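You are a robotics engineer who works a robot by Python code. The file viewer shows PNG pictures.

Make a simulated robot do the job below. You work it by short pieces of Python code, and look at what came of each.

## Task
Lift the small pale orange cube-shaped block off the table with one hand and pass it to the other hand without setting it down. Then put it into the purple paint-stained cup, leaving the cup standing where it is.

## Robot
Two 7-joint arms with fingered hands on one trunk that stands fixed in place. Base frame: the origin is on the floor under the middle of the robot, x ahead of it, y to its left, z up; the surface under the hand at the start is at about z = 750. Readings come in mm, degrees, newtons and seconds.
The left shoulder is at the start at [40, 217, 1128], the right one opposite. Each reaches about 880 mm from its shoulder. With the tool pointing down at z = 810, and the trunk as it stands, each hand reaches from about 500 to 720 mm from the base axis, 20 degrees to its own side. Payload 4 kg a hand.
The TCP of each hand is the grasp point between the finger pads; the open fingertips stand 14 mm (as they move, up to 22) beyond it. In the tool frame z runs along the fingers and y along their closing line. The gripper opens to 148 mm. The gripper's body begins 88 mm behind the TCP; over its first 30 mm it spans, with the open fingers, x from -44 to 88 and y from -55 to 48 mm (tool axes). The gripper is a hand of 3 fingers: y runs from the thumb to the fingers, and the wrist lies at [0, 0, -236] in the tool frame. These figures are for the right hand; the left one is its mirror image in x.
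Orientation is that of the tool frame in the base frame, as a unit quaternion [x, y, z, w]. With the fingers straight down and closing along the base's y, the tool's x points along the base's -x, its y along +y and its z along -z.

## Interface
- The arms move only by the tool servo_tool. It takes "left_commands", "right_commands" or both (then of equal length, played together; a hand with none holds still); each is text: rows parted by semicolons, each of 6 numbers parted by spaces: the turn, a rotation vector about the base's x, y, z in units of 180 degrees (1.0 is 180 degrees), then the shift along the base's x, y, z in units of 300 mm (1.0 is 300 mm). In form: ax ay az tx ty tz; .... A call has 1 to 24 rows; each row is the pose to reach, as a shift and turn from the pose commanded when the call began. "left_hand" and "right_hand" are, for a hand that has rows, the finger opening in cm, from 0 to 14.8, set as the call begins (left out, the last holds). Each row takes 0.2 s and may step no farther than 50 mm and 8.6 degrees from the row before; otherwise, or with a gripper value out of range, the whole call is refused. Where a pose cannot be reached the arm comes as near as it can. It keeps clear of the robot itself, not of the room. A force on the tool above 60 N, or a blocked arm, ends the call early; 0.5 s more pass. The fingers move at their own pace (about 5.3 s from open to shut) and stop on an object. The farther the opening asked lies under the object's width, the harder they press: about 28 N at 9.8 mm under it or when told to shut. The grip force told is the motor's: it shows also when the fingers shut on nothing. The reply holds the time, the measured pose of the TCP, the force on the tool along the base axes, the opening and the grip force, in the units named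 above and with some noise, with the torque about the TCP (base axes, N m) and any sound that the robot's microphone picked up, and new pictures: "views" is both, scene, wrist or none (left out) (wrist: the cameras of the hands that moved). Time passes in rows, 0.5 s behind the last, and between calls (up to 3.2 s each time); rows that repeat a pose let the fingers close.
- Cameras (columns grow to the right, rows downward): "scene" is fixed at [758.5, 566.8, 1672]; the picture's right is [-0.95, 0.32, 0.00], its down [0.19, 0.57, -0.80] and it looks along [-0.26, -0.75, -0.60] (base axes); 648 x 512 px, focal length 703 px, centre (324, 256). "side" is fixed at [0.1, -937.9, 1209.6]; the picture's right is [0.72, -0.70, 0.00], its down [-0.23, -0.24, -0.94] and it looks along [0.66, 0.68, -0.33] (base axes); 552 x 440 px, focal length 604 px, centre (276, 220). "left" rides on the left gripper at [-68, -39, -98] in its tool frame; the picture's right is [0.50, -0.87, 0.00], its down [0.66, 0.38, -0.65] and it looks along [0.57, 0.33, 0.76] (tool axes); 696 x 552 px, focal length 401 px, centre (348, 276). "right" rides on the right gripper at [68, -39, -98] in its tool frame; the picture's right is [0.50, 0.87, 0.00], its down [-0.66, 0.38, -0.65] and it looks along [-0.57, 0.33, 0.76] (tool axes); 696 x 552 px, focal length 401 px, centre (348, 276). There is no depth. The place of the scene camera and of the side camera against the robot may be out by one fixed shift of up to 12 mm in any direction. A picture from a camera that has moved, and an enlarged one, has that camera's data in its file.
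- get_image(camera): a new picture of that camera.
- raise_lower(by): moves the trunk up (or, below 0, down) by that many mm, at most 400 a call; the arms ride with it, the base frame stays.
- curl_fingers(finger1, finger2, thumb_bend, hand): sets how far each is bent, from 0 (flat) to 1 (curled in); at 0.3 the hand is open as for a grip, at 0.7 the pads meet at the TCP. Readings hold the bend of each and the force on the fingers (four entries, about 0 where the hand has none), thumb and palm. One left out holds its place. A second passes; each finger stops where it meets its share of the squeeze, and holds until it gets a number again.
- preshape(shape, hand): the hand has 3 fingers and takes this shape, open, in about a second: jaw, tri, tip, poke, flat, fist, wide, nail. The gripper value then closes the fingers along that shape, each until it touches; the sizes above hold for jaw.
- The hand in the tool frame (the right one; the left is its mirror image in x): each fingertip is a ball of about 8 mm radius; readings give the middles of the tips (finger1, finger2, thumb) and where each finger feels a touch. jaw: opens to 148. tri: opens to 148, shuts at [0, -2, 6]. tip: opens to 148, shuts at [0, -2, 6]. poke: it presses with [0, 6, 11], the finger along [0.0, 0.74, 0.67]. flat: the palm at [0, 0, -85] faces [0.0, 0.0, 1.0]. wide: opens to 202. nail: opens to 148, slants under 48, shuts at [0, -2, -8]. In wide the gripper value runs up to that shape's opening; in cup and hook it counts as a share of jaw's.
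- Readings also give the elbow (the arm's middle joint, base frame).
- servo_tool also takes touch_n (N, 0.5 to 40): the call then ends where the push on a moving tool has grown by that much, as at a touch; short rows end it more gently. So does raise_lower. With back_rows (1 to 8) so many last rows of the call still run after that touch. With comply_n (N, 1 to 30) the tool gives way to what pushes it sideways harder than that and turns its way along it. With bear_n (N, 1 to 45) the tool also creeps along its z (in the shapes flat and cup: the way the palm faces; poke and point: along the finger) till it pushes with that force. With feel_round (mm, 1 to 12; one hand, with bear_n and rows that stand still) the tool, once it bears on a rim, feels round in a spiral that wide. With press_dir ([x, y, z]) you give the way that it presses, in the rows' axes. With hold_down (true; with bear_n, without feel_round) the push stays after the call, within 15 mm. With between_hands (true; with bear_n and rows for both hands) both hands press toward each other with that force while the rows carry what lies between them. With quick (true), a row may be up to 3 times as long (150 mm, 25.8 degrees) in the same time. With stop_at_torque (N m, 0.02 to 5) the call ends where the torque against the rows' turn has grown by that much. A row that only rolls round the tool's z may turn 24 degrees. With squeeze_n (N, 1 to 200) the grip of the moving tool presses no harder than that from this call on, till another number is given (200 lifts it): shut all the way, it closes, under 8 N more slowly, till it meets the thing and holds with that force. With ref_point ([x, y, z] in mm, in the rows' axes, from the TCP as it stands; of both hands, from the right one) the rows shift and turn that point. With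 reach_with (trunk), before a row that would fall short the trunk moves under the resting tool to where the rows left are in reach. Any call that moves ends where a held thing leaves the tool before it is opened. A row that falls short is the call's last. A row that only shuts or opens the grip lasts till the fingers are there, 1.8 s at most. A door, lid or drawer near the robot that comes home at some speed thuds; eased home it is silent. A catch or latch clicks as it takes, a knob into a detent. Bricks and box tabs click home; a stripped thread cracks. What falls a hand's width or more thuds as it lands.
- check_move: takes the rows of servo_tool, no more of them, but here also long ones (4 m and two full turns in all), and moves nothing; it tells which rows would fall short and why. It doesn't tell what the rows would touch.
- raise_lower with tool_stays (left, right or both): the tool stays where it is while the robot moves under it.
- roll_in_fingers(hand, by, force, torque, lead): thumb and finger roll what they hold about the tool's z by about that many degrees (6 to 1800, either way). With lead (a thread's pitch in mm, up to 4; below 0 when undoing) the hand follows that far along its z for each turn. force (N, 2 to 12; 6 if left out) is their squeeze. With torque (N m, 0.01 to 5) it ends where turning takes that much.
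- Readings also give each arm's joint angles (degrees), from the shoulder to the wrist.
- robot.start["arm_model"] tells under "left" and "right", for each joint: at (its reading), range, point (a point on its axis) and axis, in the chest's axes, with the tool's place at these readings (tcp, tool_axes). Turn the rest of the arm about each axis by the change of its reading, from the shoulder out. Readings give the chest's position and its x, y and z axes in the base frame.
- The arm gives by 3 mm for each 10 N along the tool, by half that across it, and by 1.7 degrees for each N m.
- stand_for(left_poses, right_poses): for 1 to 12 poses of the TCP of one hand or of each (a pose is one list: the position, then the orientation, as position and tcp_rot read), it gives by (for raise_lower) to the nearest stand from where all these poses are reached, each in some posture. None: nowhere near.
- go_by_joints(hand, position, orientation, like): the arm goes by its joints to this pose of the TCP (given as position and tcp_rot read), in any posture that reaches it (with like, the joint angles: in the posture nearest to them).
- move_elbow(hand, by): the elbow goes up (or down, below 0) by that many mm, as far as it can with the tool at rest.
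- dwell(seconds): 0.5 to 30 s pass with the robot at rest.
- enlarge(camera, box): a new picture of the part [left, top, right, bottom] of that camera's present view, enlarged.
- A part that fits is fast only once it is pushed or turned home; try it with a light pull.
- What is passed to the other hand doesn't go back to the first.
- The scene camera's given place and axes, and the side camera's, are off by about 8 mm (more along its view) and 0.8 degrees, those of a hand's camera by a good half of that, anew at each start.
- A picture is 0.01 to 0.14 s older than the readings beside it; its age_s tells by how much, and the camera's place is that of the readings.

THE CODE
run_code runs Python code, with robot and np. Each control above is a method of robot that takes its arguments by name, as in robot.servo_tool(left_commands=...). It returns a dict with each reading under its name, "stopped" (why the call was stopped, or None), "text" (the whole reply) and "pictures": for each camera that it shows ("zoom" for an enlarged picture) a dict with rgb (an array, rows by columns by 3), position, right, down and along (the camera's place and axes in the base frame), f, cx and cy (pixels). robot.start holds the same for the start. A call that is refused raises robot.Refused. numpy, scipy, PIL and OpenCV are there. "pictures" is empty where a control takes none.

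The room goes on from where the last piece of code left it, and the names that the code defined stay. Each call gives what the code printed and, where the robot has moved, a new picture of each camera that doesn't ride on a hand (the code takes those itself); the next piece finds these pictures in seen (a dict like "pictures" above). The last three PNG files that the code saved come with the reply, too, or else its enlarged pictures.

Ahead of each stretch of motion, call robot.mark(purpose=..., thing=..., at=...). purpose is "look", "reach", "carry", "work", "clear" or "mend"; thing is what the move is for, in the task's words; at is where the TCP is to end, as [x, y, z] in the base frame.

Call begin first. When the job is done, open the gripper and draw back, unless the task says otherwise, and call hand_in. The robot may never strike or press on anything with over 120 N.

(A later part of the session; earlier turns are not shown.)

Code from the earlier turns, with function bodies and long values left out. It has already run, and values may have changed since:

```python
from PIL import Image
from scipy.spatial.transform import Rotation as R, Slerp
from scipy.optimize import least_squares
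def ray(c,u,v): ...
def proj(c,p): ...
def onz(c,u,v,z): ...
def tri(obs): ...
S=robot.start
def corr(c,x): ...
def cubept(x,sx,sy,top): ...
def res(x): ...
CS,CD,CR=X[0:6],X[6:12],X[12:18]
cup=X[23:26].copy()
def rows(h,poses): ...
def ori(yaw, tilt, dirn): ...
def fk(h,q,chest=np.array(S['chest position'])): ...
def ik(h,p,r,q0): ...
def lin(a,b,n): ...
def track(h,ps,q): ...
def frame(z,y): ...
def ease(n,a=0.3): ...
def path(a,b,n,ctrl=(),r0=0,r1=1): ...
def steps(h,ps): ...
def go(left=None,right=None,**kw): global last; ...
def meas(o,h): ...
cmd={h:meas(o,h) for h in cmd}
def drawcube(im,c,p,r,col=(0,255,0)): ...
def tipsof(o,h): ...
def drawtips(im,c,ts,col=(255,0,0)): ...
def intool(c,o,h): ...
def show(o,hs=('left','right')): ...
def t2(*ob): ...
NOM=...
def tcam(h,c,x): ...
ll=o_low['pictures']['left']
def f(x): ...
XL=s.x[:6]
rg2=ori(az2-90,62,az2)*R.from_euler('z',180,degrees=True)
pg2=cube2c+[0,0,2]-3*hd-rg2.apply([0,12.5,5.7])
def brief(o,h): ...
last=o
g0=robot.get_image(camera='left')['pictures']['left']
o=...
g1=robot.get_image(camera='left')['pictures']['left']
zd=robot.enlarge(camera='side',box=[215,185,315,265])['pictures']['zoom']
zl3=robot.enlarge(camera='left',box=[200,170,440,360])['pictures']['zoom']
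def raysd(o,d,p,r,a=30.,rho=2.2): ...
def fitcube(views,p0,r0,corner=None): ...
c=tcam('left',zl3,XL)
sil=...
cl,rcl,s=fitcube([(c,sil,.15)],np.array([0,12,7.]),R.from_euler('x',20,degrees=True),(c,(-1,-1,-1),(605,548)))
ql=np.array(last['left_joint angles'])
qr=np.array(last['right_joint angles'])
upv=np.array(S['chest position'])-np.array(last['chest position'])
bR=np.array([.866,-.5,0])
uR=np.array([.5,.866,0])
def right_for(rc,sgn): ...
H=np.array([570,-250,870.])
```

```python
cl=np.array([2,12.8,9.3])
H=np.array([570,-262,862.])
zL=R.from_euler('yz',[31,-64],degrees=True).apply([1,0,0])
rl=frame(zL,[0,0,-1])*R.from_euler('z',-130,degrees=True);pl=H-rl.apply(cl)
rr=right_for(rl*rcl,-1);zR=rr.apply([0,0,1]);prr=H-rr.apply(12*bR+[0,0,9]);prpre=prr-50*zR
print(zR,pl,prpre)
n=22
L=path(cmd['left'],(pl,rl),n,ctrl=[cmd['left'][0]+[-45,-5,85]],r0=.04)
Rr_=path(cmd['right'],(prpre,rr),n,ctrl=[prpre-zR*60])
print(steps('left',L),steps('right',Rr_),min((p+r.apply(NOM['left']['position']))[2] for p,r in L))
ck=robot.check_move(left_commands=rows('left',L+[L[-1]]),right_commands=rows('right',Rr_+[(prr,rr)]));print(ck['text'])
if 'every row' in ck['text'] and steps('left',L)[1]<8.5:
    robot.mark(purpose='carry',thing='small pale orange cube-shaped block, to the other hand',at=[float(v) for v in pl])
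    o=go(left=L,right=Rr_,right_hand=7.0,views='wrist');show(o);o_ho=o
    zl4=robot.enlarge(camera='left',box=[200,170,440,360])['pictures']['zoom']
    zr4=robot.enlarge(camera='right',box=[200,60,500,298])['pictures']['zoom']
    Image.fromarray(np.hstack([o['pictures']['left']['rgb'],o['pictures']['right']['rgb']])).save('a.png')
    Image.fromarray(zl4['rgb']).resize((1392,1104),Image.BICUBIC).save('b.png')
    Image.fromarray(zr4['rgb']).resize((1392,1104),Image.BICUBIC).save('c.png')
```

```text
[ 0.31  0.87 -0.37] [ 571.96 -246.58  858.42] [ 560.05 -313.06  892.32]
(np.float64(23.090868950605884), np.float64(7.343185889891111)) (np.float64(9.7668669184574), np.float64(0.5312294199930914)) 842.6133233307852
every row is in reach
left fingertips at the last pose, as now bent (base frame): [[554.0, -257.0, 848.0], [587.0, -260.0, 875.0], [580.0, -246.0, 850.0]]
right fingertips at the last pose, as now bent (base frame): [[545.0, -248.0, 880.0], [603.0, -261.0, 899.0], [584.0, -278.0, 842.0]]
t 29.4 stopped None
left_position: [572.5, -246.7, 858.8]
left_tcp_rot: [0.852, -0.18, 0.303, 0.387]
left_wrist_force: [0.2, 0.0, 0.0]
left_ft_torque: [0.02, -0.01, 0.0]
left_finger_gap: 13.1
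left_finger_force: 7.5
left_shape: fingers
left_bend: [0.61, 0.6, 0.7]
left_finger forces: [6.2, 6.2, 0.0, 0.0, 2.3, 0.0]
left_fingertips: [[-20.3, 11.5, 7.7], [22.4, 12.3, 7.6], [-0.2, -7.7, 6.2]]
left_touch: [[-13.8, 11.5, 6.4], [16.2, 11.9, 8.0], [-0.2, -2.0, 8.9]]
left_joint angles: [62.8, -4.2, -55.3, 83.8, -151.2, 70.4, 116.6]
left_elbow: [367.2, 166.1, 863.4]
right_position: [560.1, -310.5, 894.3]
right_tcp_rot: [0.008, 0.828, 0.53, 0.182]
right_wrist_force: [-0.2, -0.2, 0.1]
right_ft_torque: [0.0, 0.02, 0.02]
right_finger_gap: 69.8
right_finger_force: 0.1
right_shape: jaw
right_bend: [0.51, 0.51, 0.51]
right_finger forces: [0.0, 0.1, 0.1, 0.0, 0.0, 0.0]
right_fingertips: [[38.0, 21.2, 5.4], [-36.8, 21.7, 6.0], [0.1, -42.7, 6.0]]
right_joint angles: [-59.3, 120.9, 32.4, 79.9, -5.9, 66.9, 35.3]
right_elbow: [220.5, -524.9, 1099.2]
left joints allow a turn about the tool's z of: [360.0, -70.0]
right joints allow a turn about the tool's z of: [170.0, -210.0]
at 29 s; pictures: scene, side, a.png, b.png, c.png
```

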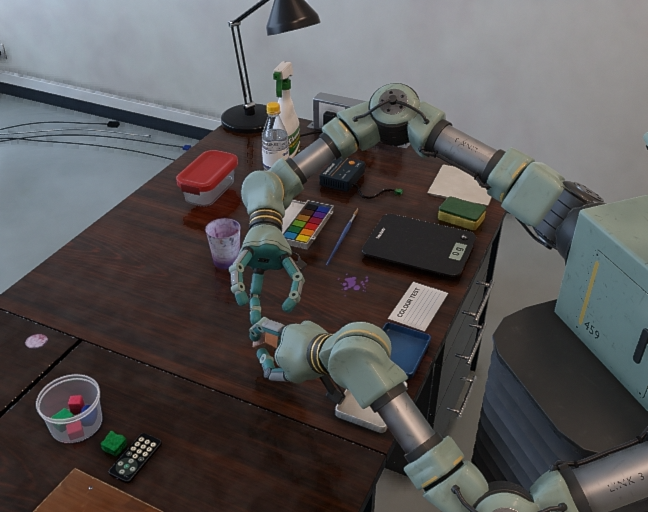

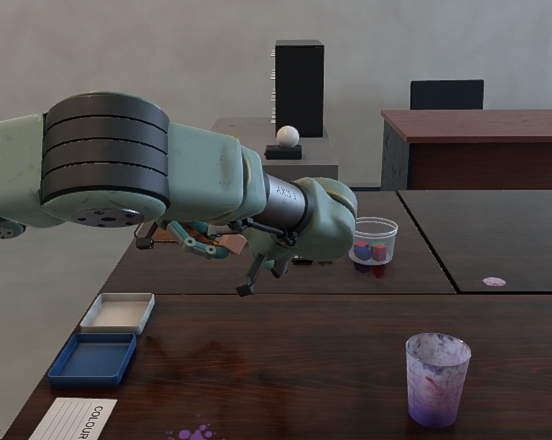

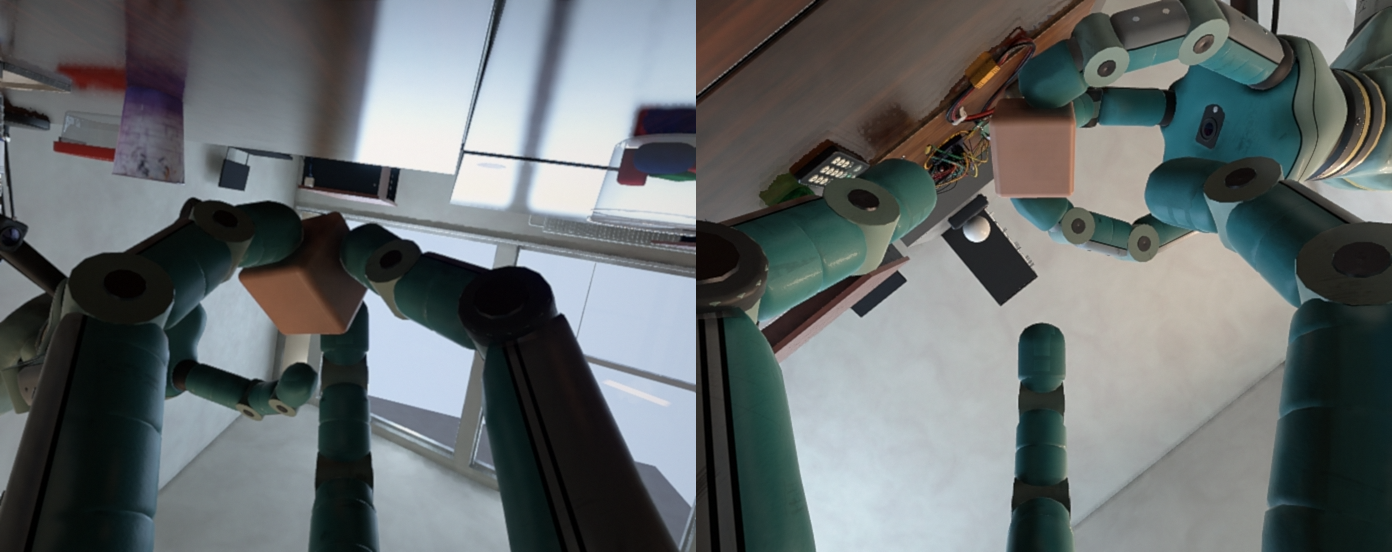

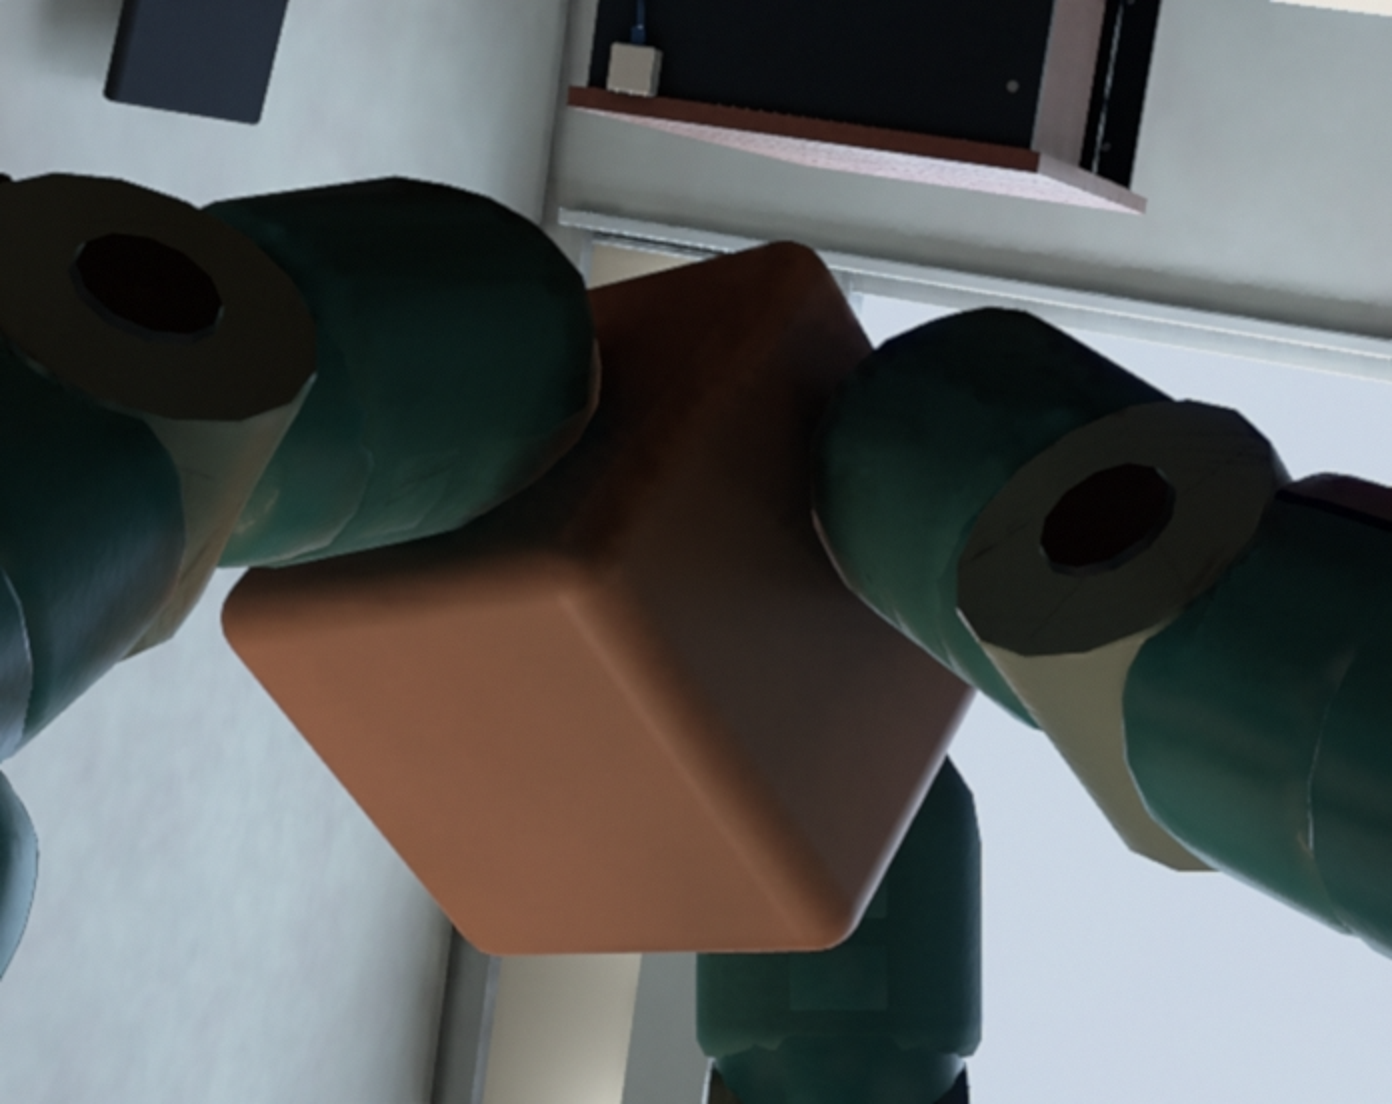

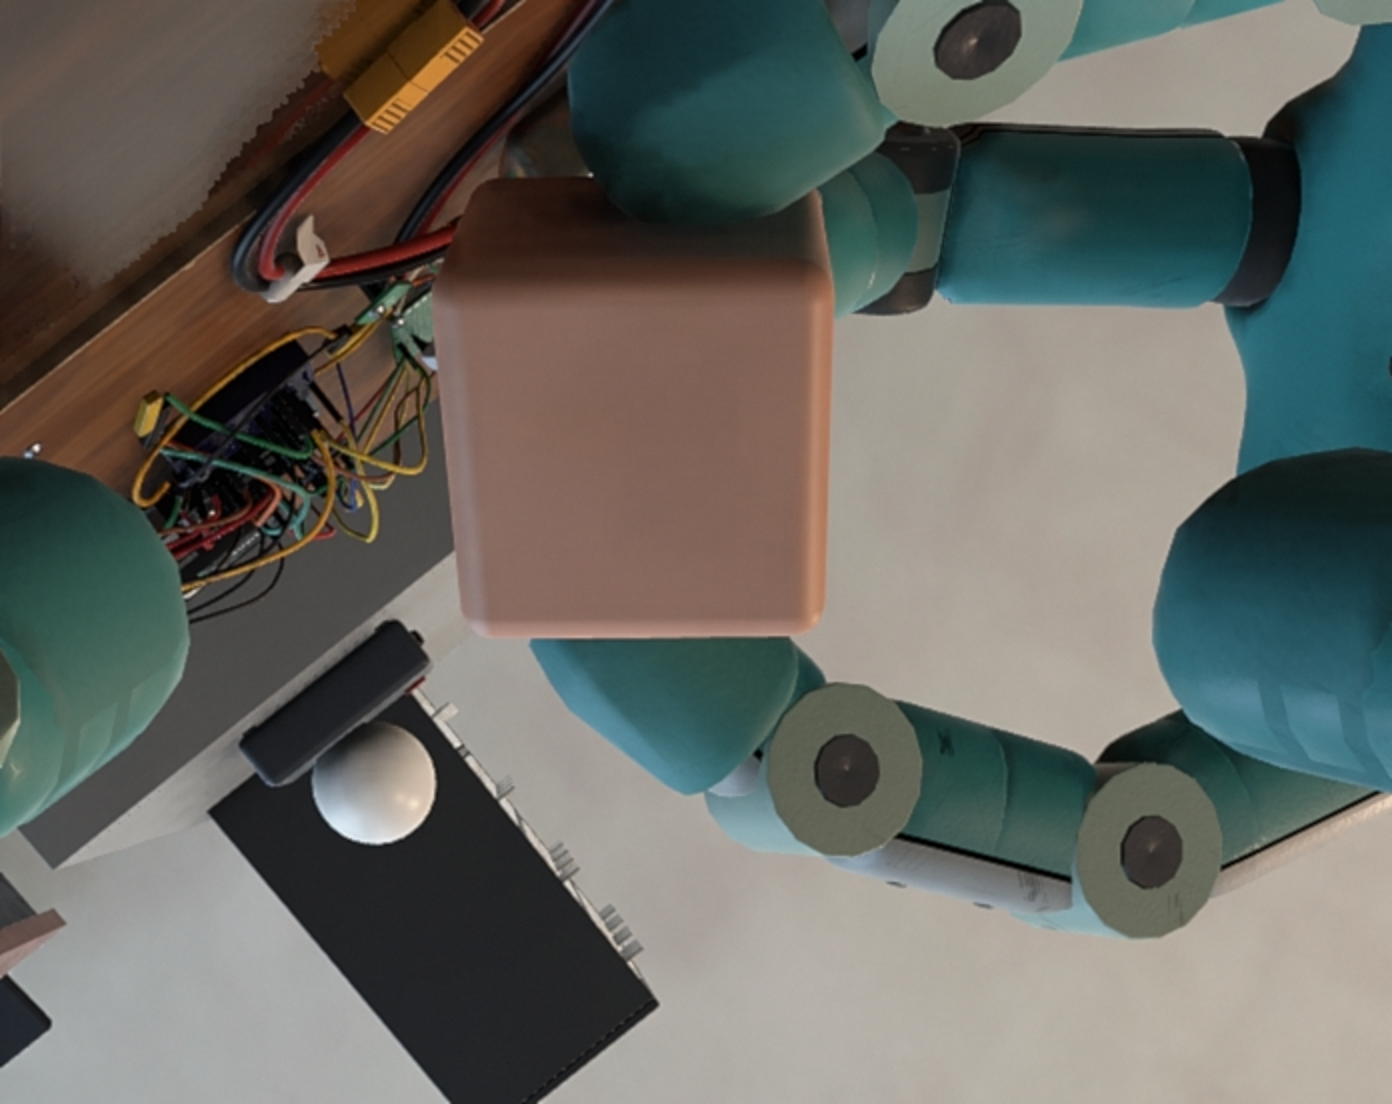

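```python
cL=tcam('left',ll,XL)
def onplane(c,uv,n,off):
    o_,d=ray(c,*uv);n=np.array(n);return o_+d*(off-o_@n)/(d@n)
n1=[-.5,-.866,0];nt=[-1,0,0]
pairs=[((178,203),n1,9.8,(518,187)),((68,279),n1,10.5,(636,261)),((487,223),nt,9.8,(191,208)),((632,274),nt,12,(29,258)),((33,157),n1,9.8,(667,138)),((651,156),nt,9.8,(14,135)),
 ((344,315),[0,0,1],12,(344,310)),((344,385),[0,0,1],13,(344,381))]
pts=[(onplane(cL,a,n,off)*[-1,1,1],np.array(b)) for a,n,off,b in pairs]
s=least_squares(lambda x:np.r_[x[:3]/.5,x[3:]/4,np.concatenate([(proj(tcam('right',ll,x),p)-b)/1.5 for p,b in pts])],np.zeros(6));XR=s.x;print(XR,s.fun[6:])
silL=[(592,289),(760,246),(825,268),(873,348),(972,694),(862,915),(810,950),(520,953),(455,930),(240,655),(236,592)]
silR=[(510,177),(590,176),(462,215),(440,270),(436,330),(459,590),(500,637),(790,636),(825,590),(834,310),(826,220)]
o=last
pLm,rLm=meas(o,'left');pRm,rRm=meas(o,'right')
for a_ in (29,29.5,30):
    raysd.__defaults__=(a_,2.2)
    c1,r1,s1=fitcube([(tcam('left',zl4,XL),silL,.15)],cl,rcl)
    w=pLm+rLm.apply(c1);c_r=rRm.inv().apply(w-pRm);r_r=rRm.inv()*rLm*r1
    c2,r2,s2=fitcube([(tcam('right',zr4,XR),silR,.15)],c_r,r_r)
    B=np.array([uR,bR,[0,0,1]])
    ideal=rr.inv()*rl*rcl
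    print(a_,'L',c1,r1.as_rotvec(degrees=True),s1.cost,'| via L (u,b,z)',B@c_r,B@(r_r*ideal.inv()).as_rotvec(degrees=True),'| R',B@c2,B@(r2*ideal.inv()).as_rotvec(degrees=True),s2.cost)
for h,c in (('left',zl4),('right',zr4)):
    print(h,meas(o,h)[0],c['position']-meas(o,h)[1].apply(NOM[h]['position']),cmd[h][0])
raysd.__defaults__=(29.5,2.2);A=29.0
c1,r1,s1=fitcube([(tcam('left',zl4,XL),silL,.15)],cl,rcl)
im=o['pictures']['right']['rgb'].copy();c=tcam('right',o['pictures']['right'],XR)
drawtips(im,c,np.array(o['right_fingertips']));drawtips(im,c,[rRm.inv().apply(t-pRm) for t in tipsof(o,'left')],(255,255,0));drawcube(im,c,rRm.inv().apply(pLm+rLm.apply(c1)-pRm),rRm.inv()*rLm*r1)
Image.fromarray(im[0:400,100:600]).resize((1250,1000),Image.BICUBIC).save('a.png')
zs5=robot.enlarge(camera='scene',box=[205,270,325,365])['pictures']['zoom'];c=corr(zs5,CS);im=c['rgb'].copy()
drawtips(im,c,tipsof(o,'right'));drawtips(im,c,tipsof(o,'left'),(255,255,0));drawcube(im,c,pLm+rLm.apply(c1),rLm*r1)
Image.fromarray(im).resize((1296,1024),Image.BICUBIC).save('b.png')
zcupL=robot.enlarge(camera='left',box=[70,60,240,195])['pictures']['zoom']
Image.fromarray(zcupL['rgb']).resize((1392,1104),Image.BICUBIC).save('c.png')
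```

```text
[-0.25  0.13 -0.26 -1.41  1.72  5.37] [-1.02  0.44 -0.29  0.34  0.82  0.5   0.14 -0.33  0.52 -0.6  -0.44 -0.19  0.17 -0.57  0.42  0.55]
29 L [ 0.27 13.9   8.34] [22.25  6.27  1.91] 2.4980752783929763 | via L (u,b,z) [-1.42 14.34 56.91] [-4.97 -0.4  -0.84] | R [-1.69 14.57 53.27] [-4.09 -1.35 -0.97] 0.6261292082819265
29.5 L [ 1.54 14.87 10.19] [22.25  6.3   1.88] 2.5900873139689358 | via L (u,b,z) [-2.9  13.32 55.24] [-4.94 -0.4  -0.86] | R [-1.73 13.47 55.84] [-4.11 -1.34 -0.96] 0.5913397383924889
30 L [ 2.82 15.85 12.04] [22.3   6.3   1.85] 2.7385151063770654 | via L (u,b,z) [-4.37 12.31 53.57] [-4.91 -0.45 -0.86] | R [-1.77 12.38 58.42] [-4.14 -1.34 -0.96] 0.7614551861759391
left [ 572.5 -246.7  858.8] [ 574.23 -247.1   859.05] [ 571.96 -246.58  858.42]
right [ 560.1 -310.5  894.3] [ 559.29 -310.81  893.01] [ 560.05 -313.06  892.32]
at 29 s; pictures: a.png, b.png, c.png
```

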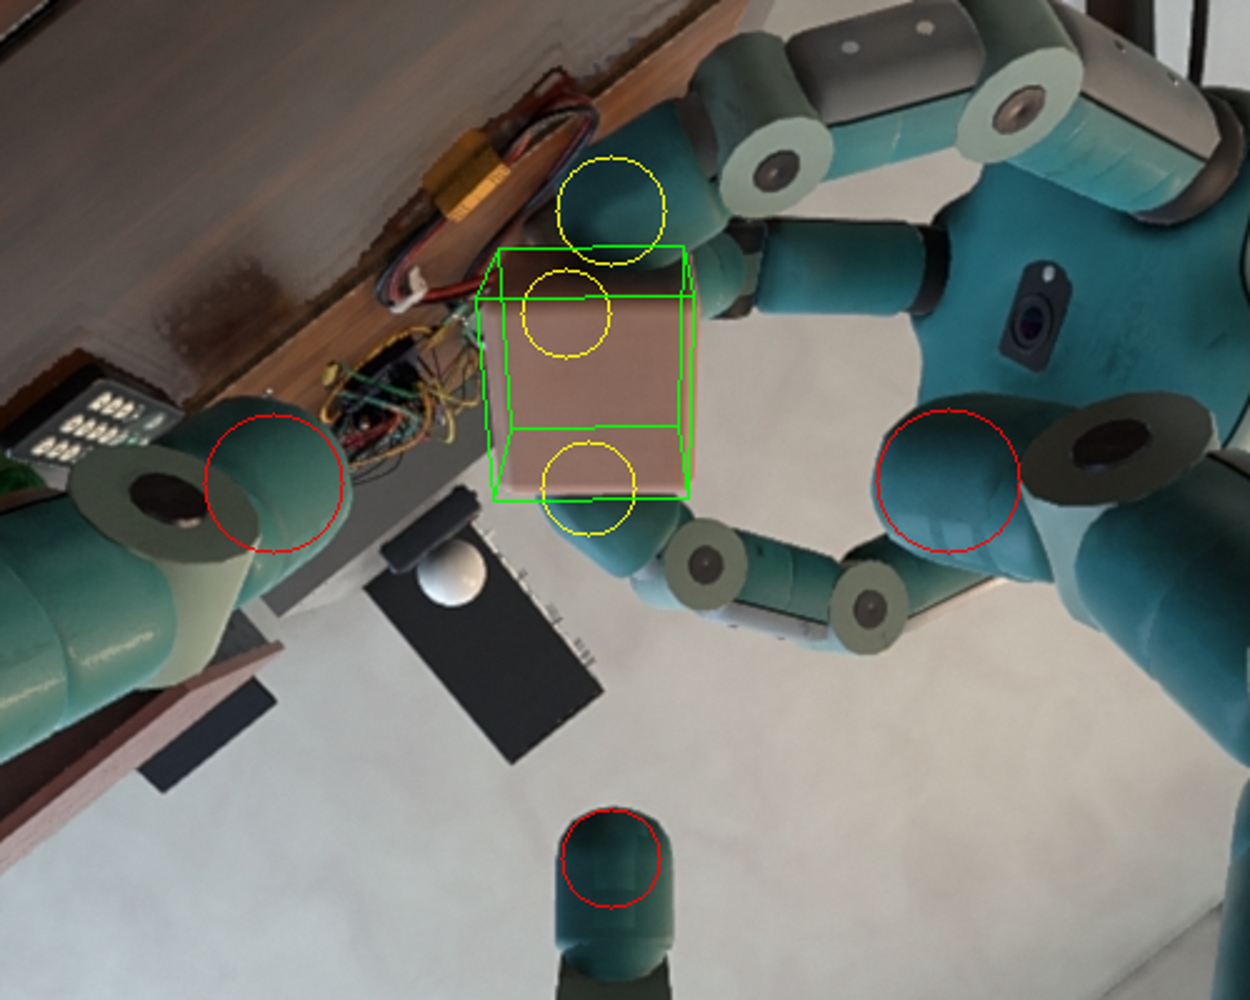

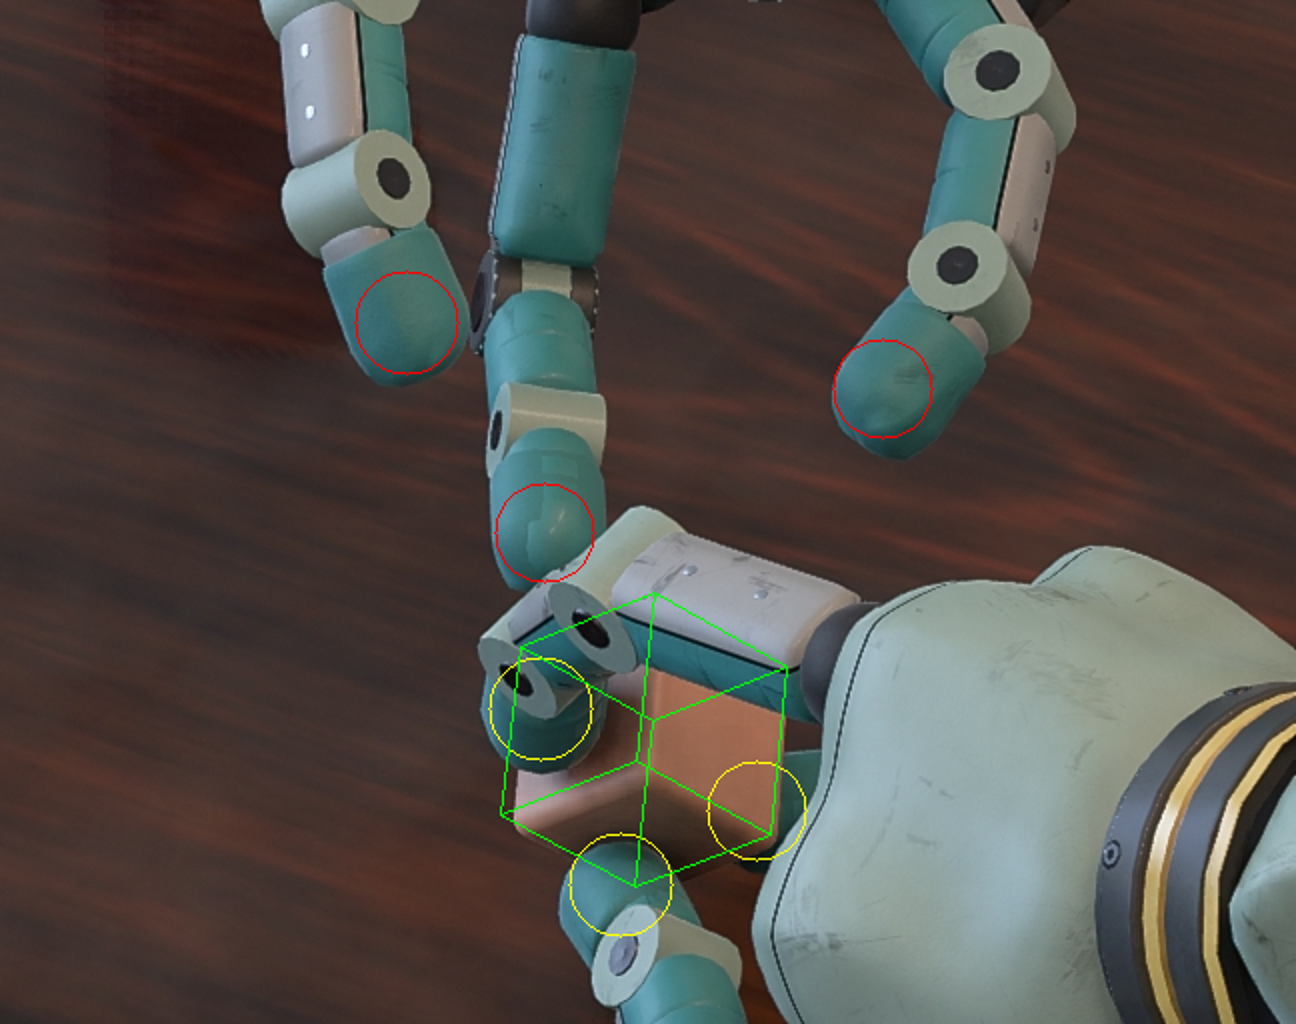

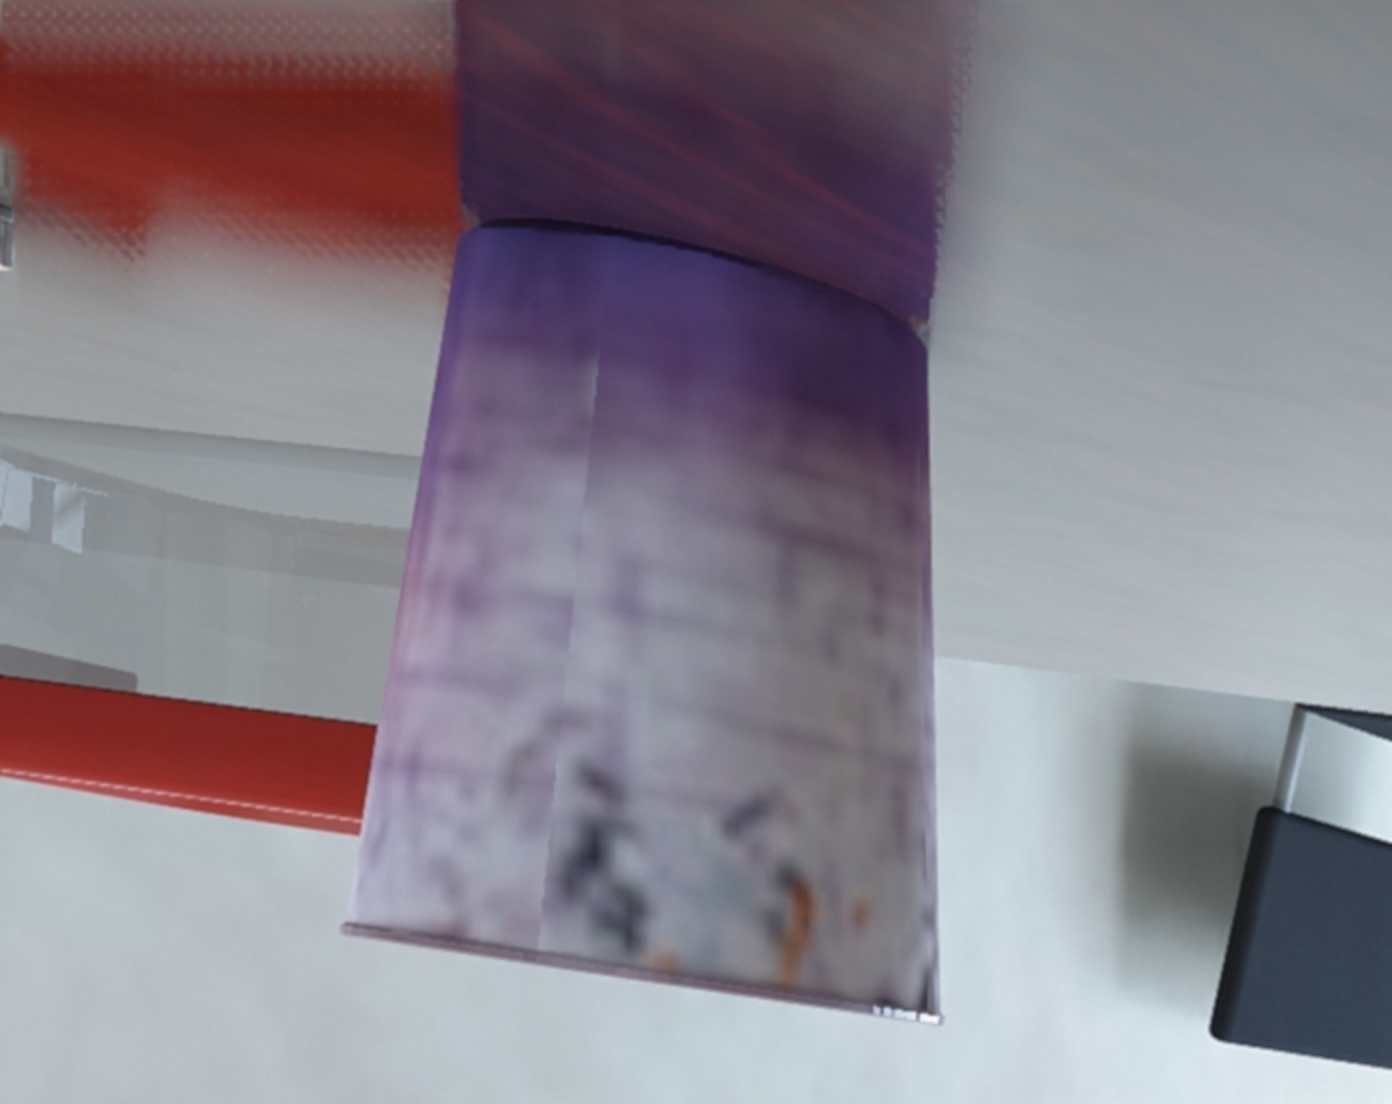

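```python
cub=B.T@np.array([-1.9,13.8,55.5]);dr=R.from_rotvec(B.T@np.array([-4.3,-.9,-.9]),degrees=True)
p0,r0=cmd['right'];Hc=p0+r0.apply(cub);rr2=r0*dr;prr2=Hc-rr2.apply(12*bR+[0,0,9.5])
ps=path(cmd['right'],(prr2,rr2),7,ctrl=[prr2-rr2.apply([0,0,28])],r1=.7);print(steps('right',ps))
ck=robot.check_move(right_commands=rows('right',ps));print(ck['text'])
if 'every row' in ck['text']:
    robot.mark(purpose='reach',thing='small pale orange cube-shaped block, held by the left hand',at=[float(v) for v in prr2])
    o=go(right=ps,squeeze_n=11,views='wrist');brief(o,'right');brief(o,'left')
    im0=np.hstack([robot.get_image(camera='left')['pictures']['left']['rgb'],o['pictures']['right']['rgb']])
    if not o['stopped'] and max(o['right_finger forces'])<.6:
        o=robot.curl_fingers(finger1=0.635,thumb_bend=0.63,hand='right');last=o;brief(o,'right');brief(o,'left')
    im1=np.hstack([robot.get_image(camera=h)['pictures'][h]['rgb'] for h in ('left','right')])
    Image.fromarray(np.vstack([im0,im1])).save('a.png')
    zr5=robot.enlarge(camera='right',box=[220,130,470,328])['pictures']['zoom']
    Image.fromarray(zr5['rgb']).resize((1392,1104),Image.BICUBIC).save('b.png')
```

```text
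(np.float64(8.96185589723352), np.float64(1.1703348656324282))
every row is in reach
right fingertips at the last pose, as now bent (base frame): [[537.0, -250.0, 879.0], [604.0, -268.0, 905.0], [584.0, -285.0, 835.0]]
t 31.4 None [571.8, -272.8, 875.2] F [-0.6, 0.1, 0.2] bend [0.51, 0.51, 0.51] ff [0.1, 0.0, 0.1, 0.1, 0.1, 0.1] 
   tips [[38.0, 21.2, 5.4], [-36.8, 21.7, 6.0], [0.1, -42.7, 6.0]] touch None
t 31.4 None [573.0, -246.4, 858.8] F [-0.5, 0.6, 0.0] bend [0.61, 0.6, 0.7] ff [6.1, 6.0, 0.0, 0.1, 2.3, 0.0] 
   tips [[-20.3, 11.5, 7.7], [22.4, 12.3, 7.6], [-0.2, -7.7, 6.2]] touch [[-14.6, 12.4, 5.8], [16.4, 11.4, 7.6], [0.0, -2.0, 8.5]]
t 32.8 None [570.8, -272.6, 873.9] F [0.7, -2.1, -1.3] bend [0.59, 0.51, 0.64] ff [1.8, 0.0, 0.1, 0.1, 4.8, 0.0] 
   tips [[23.0, 13.6, 7.0], [-36.8, 21.7, 6.0], [-0.1, -22.0, 7.0]] touch [[20.7, 8.4, 7.1], None, [2.8, -16.5, 7.2]]
t 32.8 None [574.2, -244.8, 859.1] F [-1.2, 1.8, 1.9] bend [0.62, 0.6, 0.7] ff [5.4, 6.9, 0.1, 0.0, 1.9, 0.1] 
   tips [[-20.3, 11.5, 7.7], [22.4, 12.3, 7.6], [-0.3, -7.1, 5.7]] touch [[-14.3, 11.3, 5.9], [15.8, 12.3, 7.7], [0.0, -1.1, 7.6]]
at 33 s; pictures: scene, side, a.png, b.png
```

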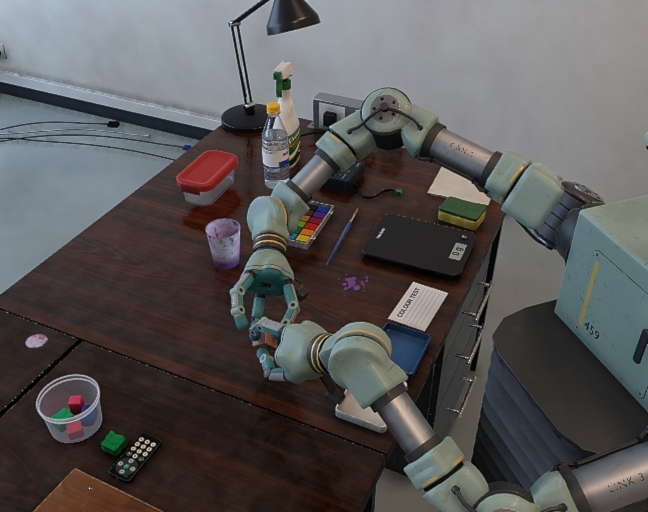

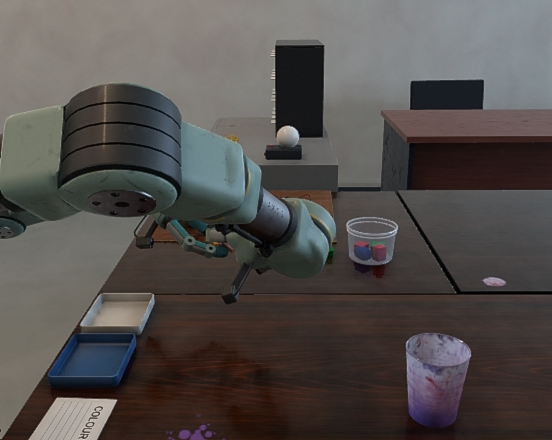

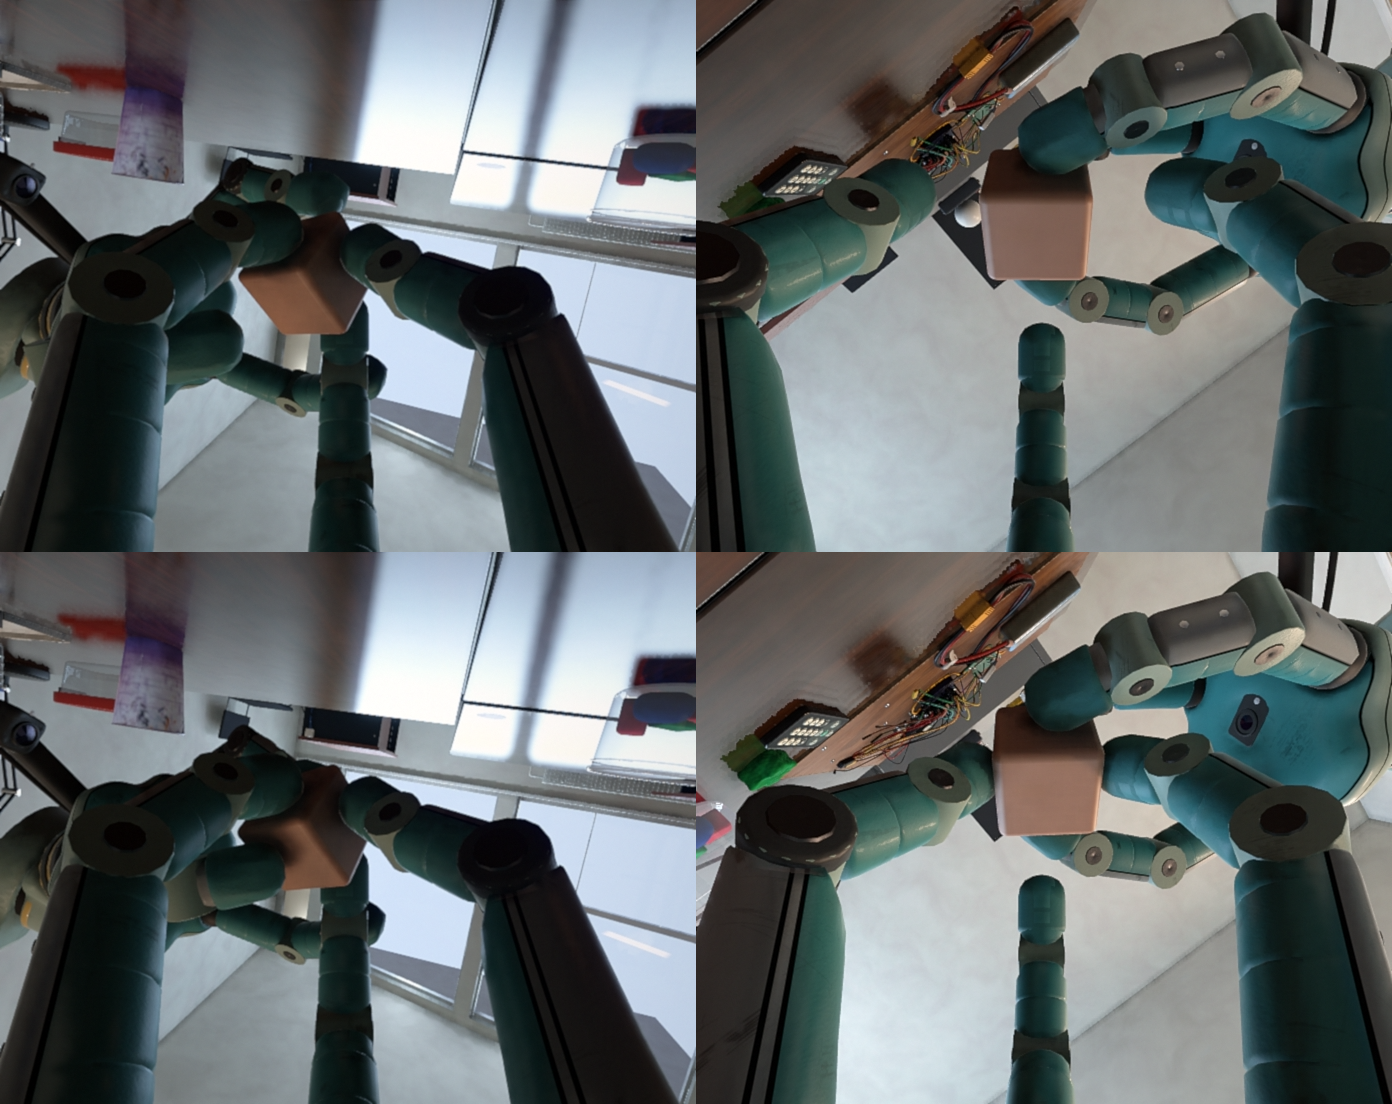

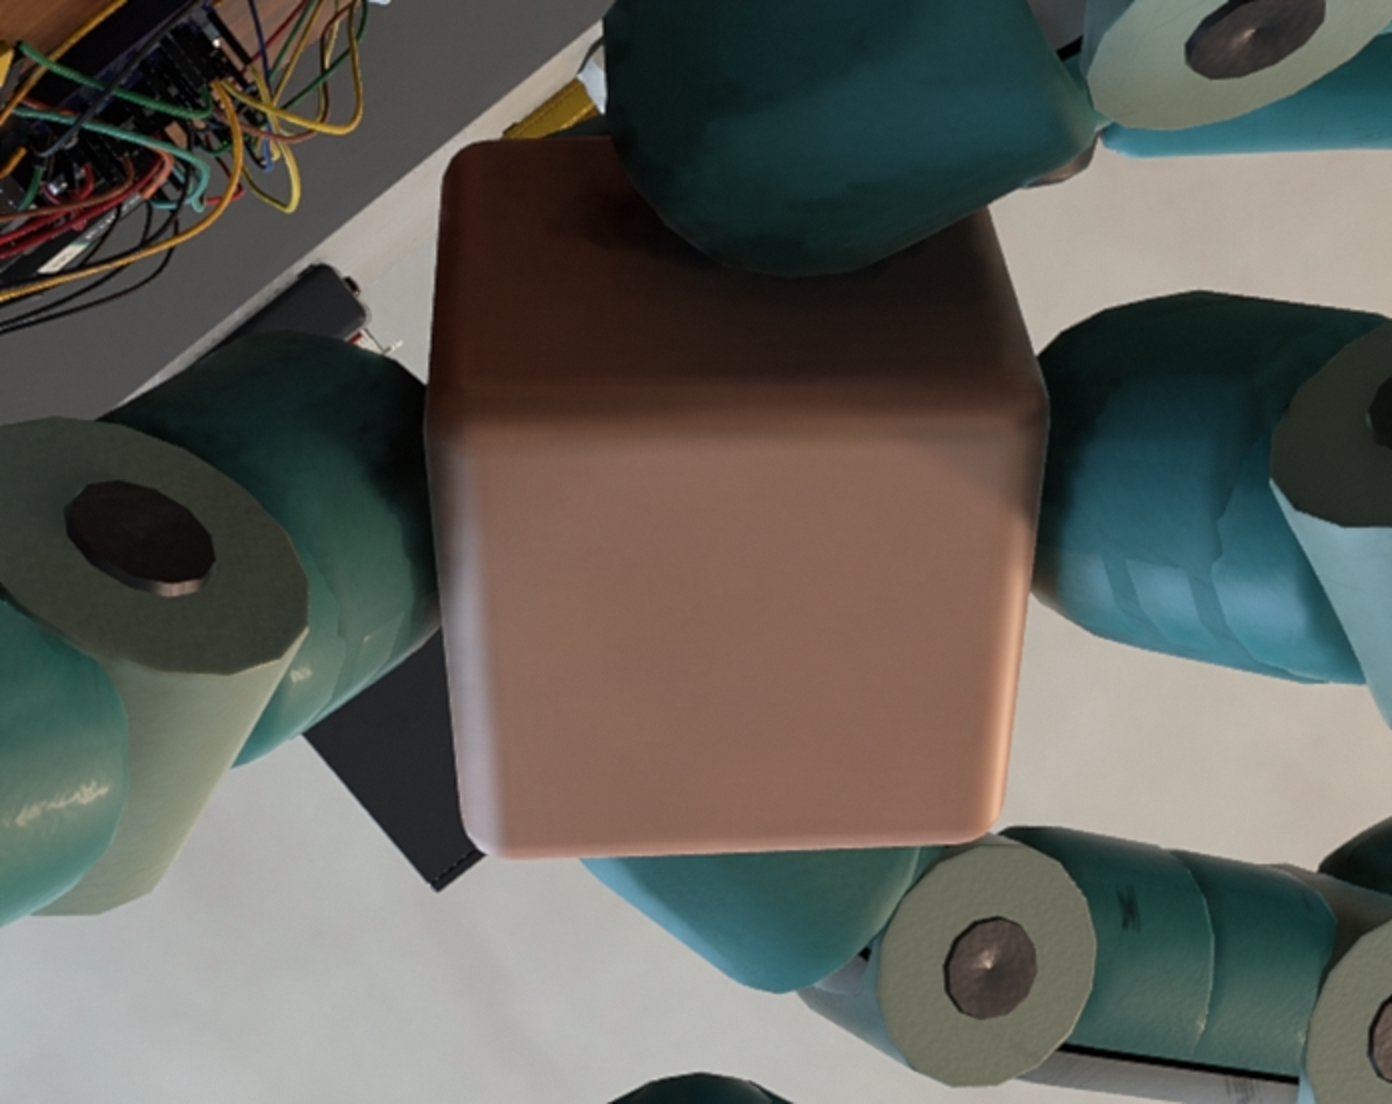

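```python
o=robot.curl_fingers(finger1=0.635,hand='right');last=o;brief(o,'right');brief(o,'left')
ff=o['right_finger forces']
if ff[0]>3.5 and ff[4]>3.5:
    robot.mark(purpose='clear',thing='small pale orange cube-shaped block, let go by the left hand',at=[float(v) for v in cmd['left'][0]])
    o=robot.curl_fingers(finger1=0.565,finger2=0.565,thumb_bend=0.62,hand='left');last=o;brief(o,'right');brief(o,'left')
im1=np.hstack([robot.get_image(camera=h)['pictures'][h]['rgb'] for h in ('left','right')])
Image.fromarray(im1).save('a.png')
zr5=robot.enlarge(camera='right',box=[220,130,470,328])['pictures']['zoom']
Image.fromarray(zr5['rgb']).resize((1392,1104),Image.BICUBIC).save('b.png')
def wcam(h,c,x,pose):
    d=tcam(h,c,x);p,r=pose;d['position']=p+r.apply(d['position'])
    for k in ('right','down','along'): d[k]=r.apply(d[k])
    return d
c=wcam('left',zcupL,XL,(np.array([573.2,-246.7,858.9]),rLm))
for uv in [(341,930),(943,1022),(462,232),(927,345)]:
    o_,d=ray(c,uv[0]/2,uv[1]/2);print(o_+d*((cup-o_)[:2]@d[:2])/(d[:2]@d[:2]))
```

```text
t 33.7 None [572.4, -272.9, 874.8] F [0.4, 0.1, 0.4] bend [0.6, 0.51, 0.62] ff [4.8, 0.0, 0.1, 0.1, 7.5, 0.1] 
   tips [[22.6, 13.0, 6.6], [-36.8, 21.7, 6.0], [0.3, -21.8, 4.8]] touch [[19.5, 7.0, 6.5], None, [3.3, -17.0, 5.3]]
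t 33.7 None [574.0, -245.2, 859.1] F [-0.9, 1.3, 2.3] bend [0.62, 0.6, 0.7] ff [5.2, 6.4, 0.0, 0.0, 0.4, 0.1] 
   tips [[-18.9, 11.3, 6.6], [21.7, 13.1, 7.5], [-0.3, -7.9, 7.2]] touch [[-13.7, 11.8, 6.0], [17.0, 11.6, 8.1], [0.2, -1.5, 8.4]]
t 35.0 None [572.2, -273.0, 875.1] F [0.4, 0.1, -0.6] bend [0.6, 0.51, 0.62] ff [6.2, 0.1, 0.1, 0.0, 6.3, 0.1] 
   tips [[22.5, 13.6, 6.7], [-36.8, 21.7, 6.0], [0.3, -21.8, 4.8]] touch [[19.8, 7.7, 7.3], None, [2.9, -17.2, 6.4]]
t 35.0 None [573.0, -246.9, 859.6] F [-0.5, 0.0, 0.0] bend [0.56, 0.56, 0.62] ff [0.0, 0.0, 0.1, 0.0, 0.0, 0.0] 
   tips [[-28.1, 17.3, 6.4], [28.5, 17.6, 6.2], [0.0, -22.8, 6.1]] touch None
[ 522.63 -638.53  837.36]
[ 593.46 -630.63  837.41]
[ 531.58 -638.66  750.39]
[ 585.04 -632.67  750.67]
at 35 s; pictures: scene, side, a.png, b.png
```

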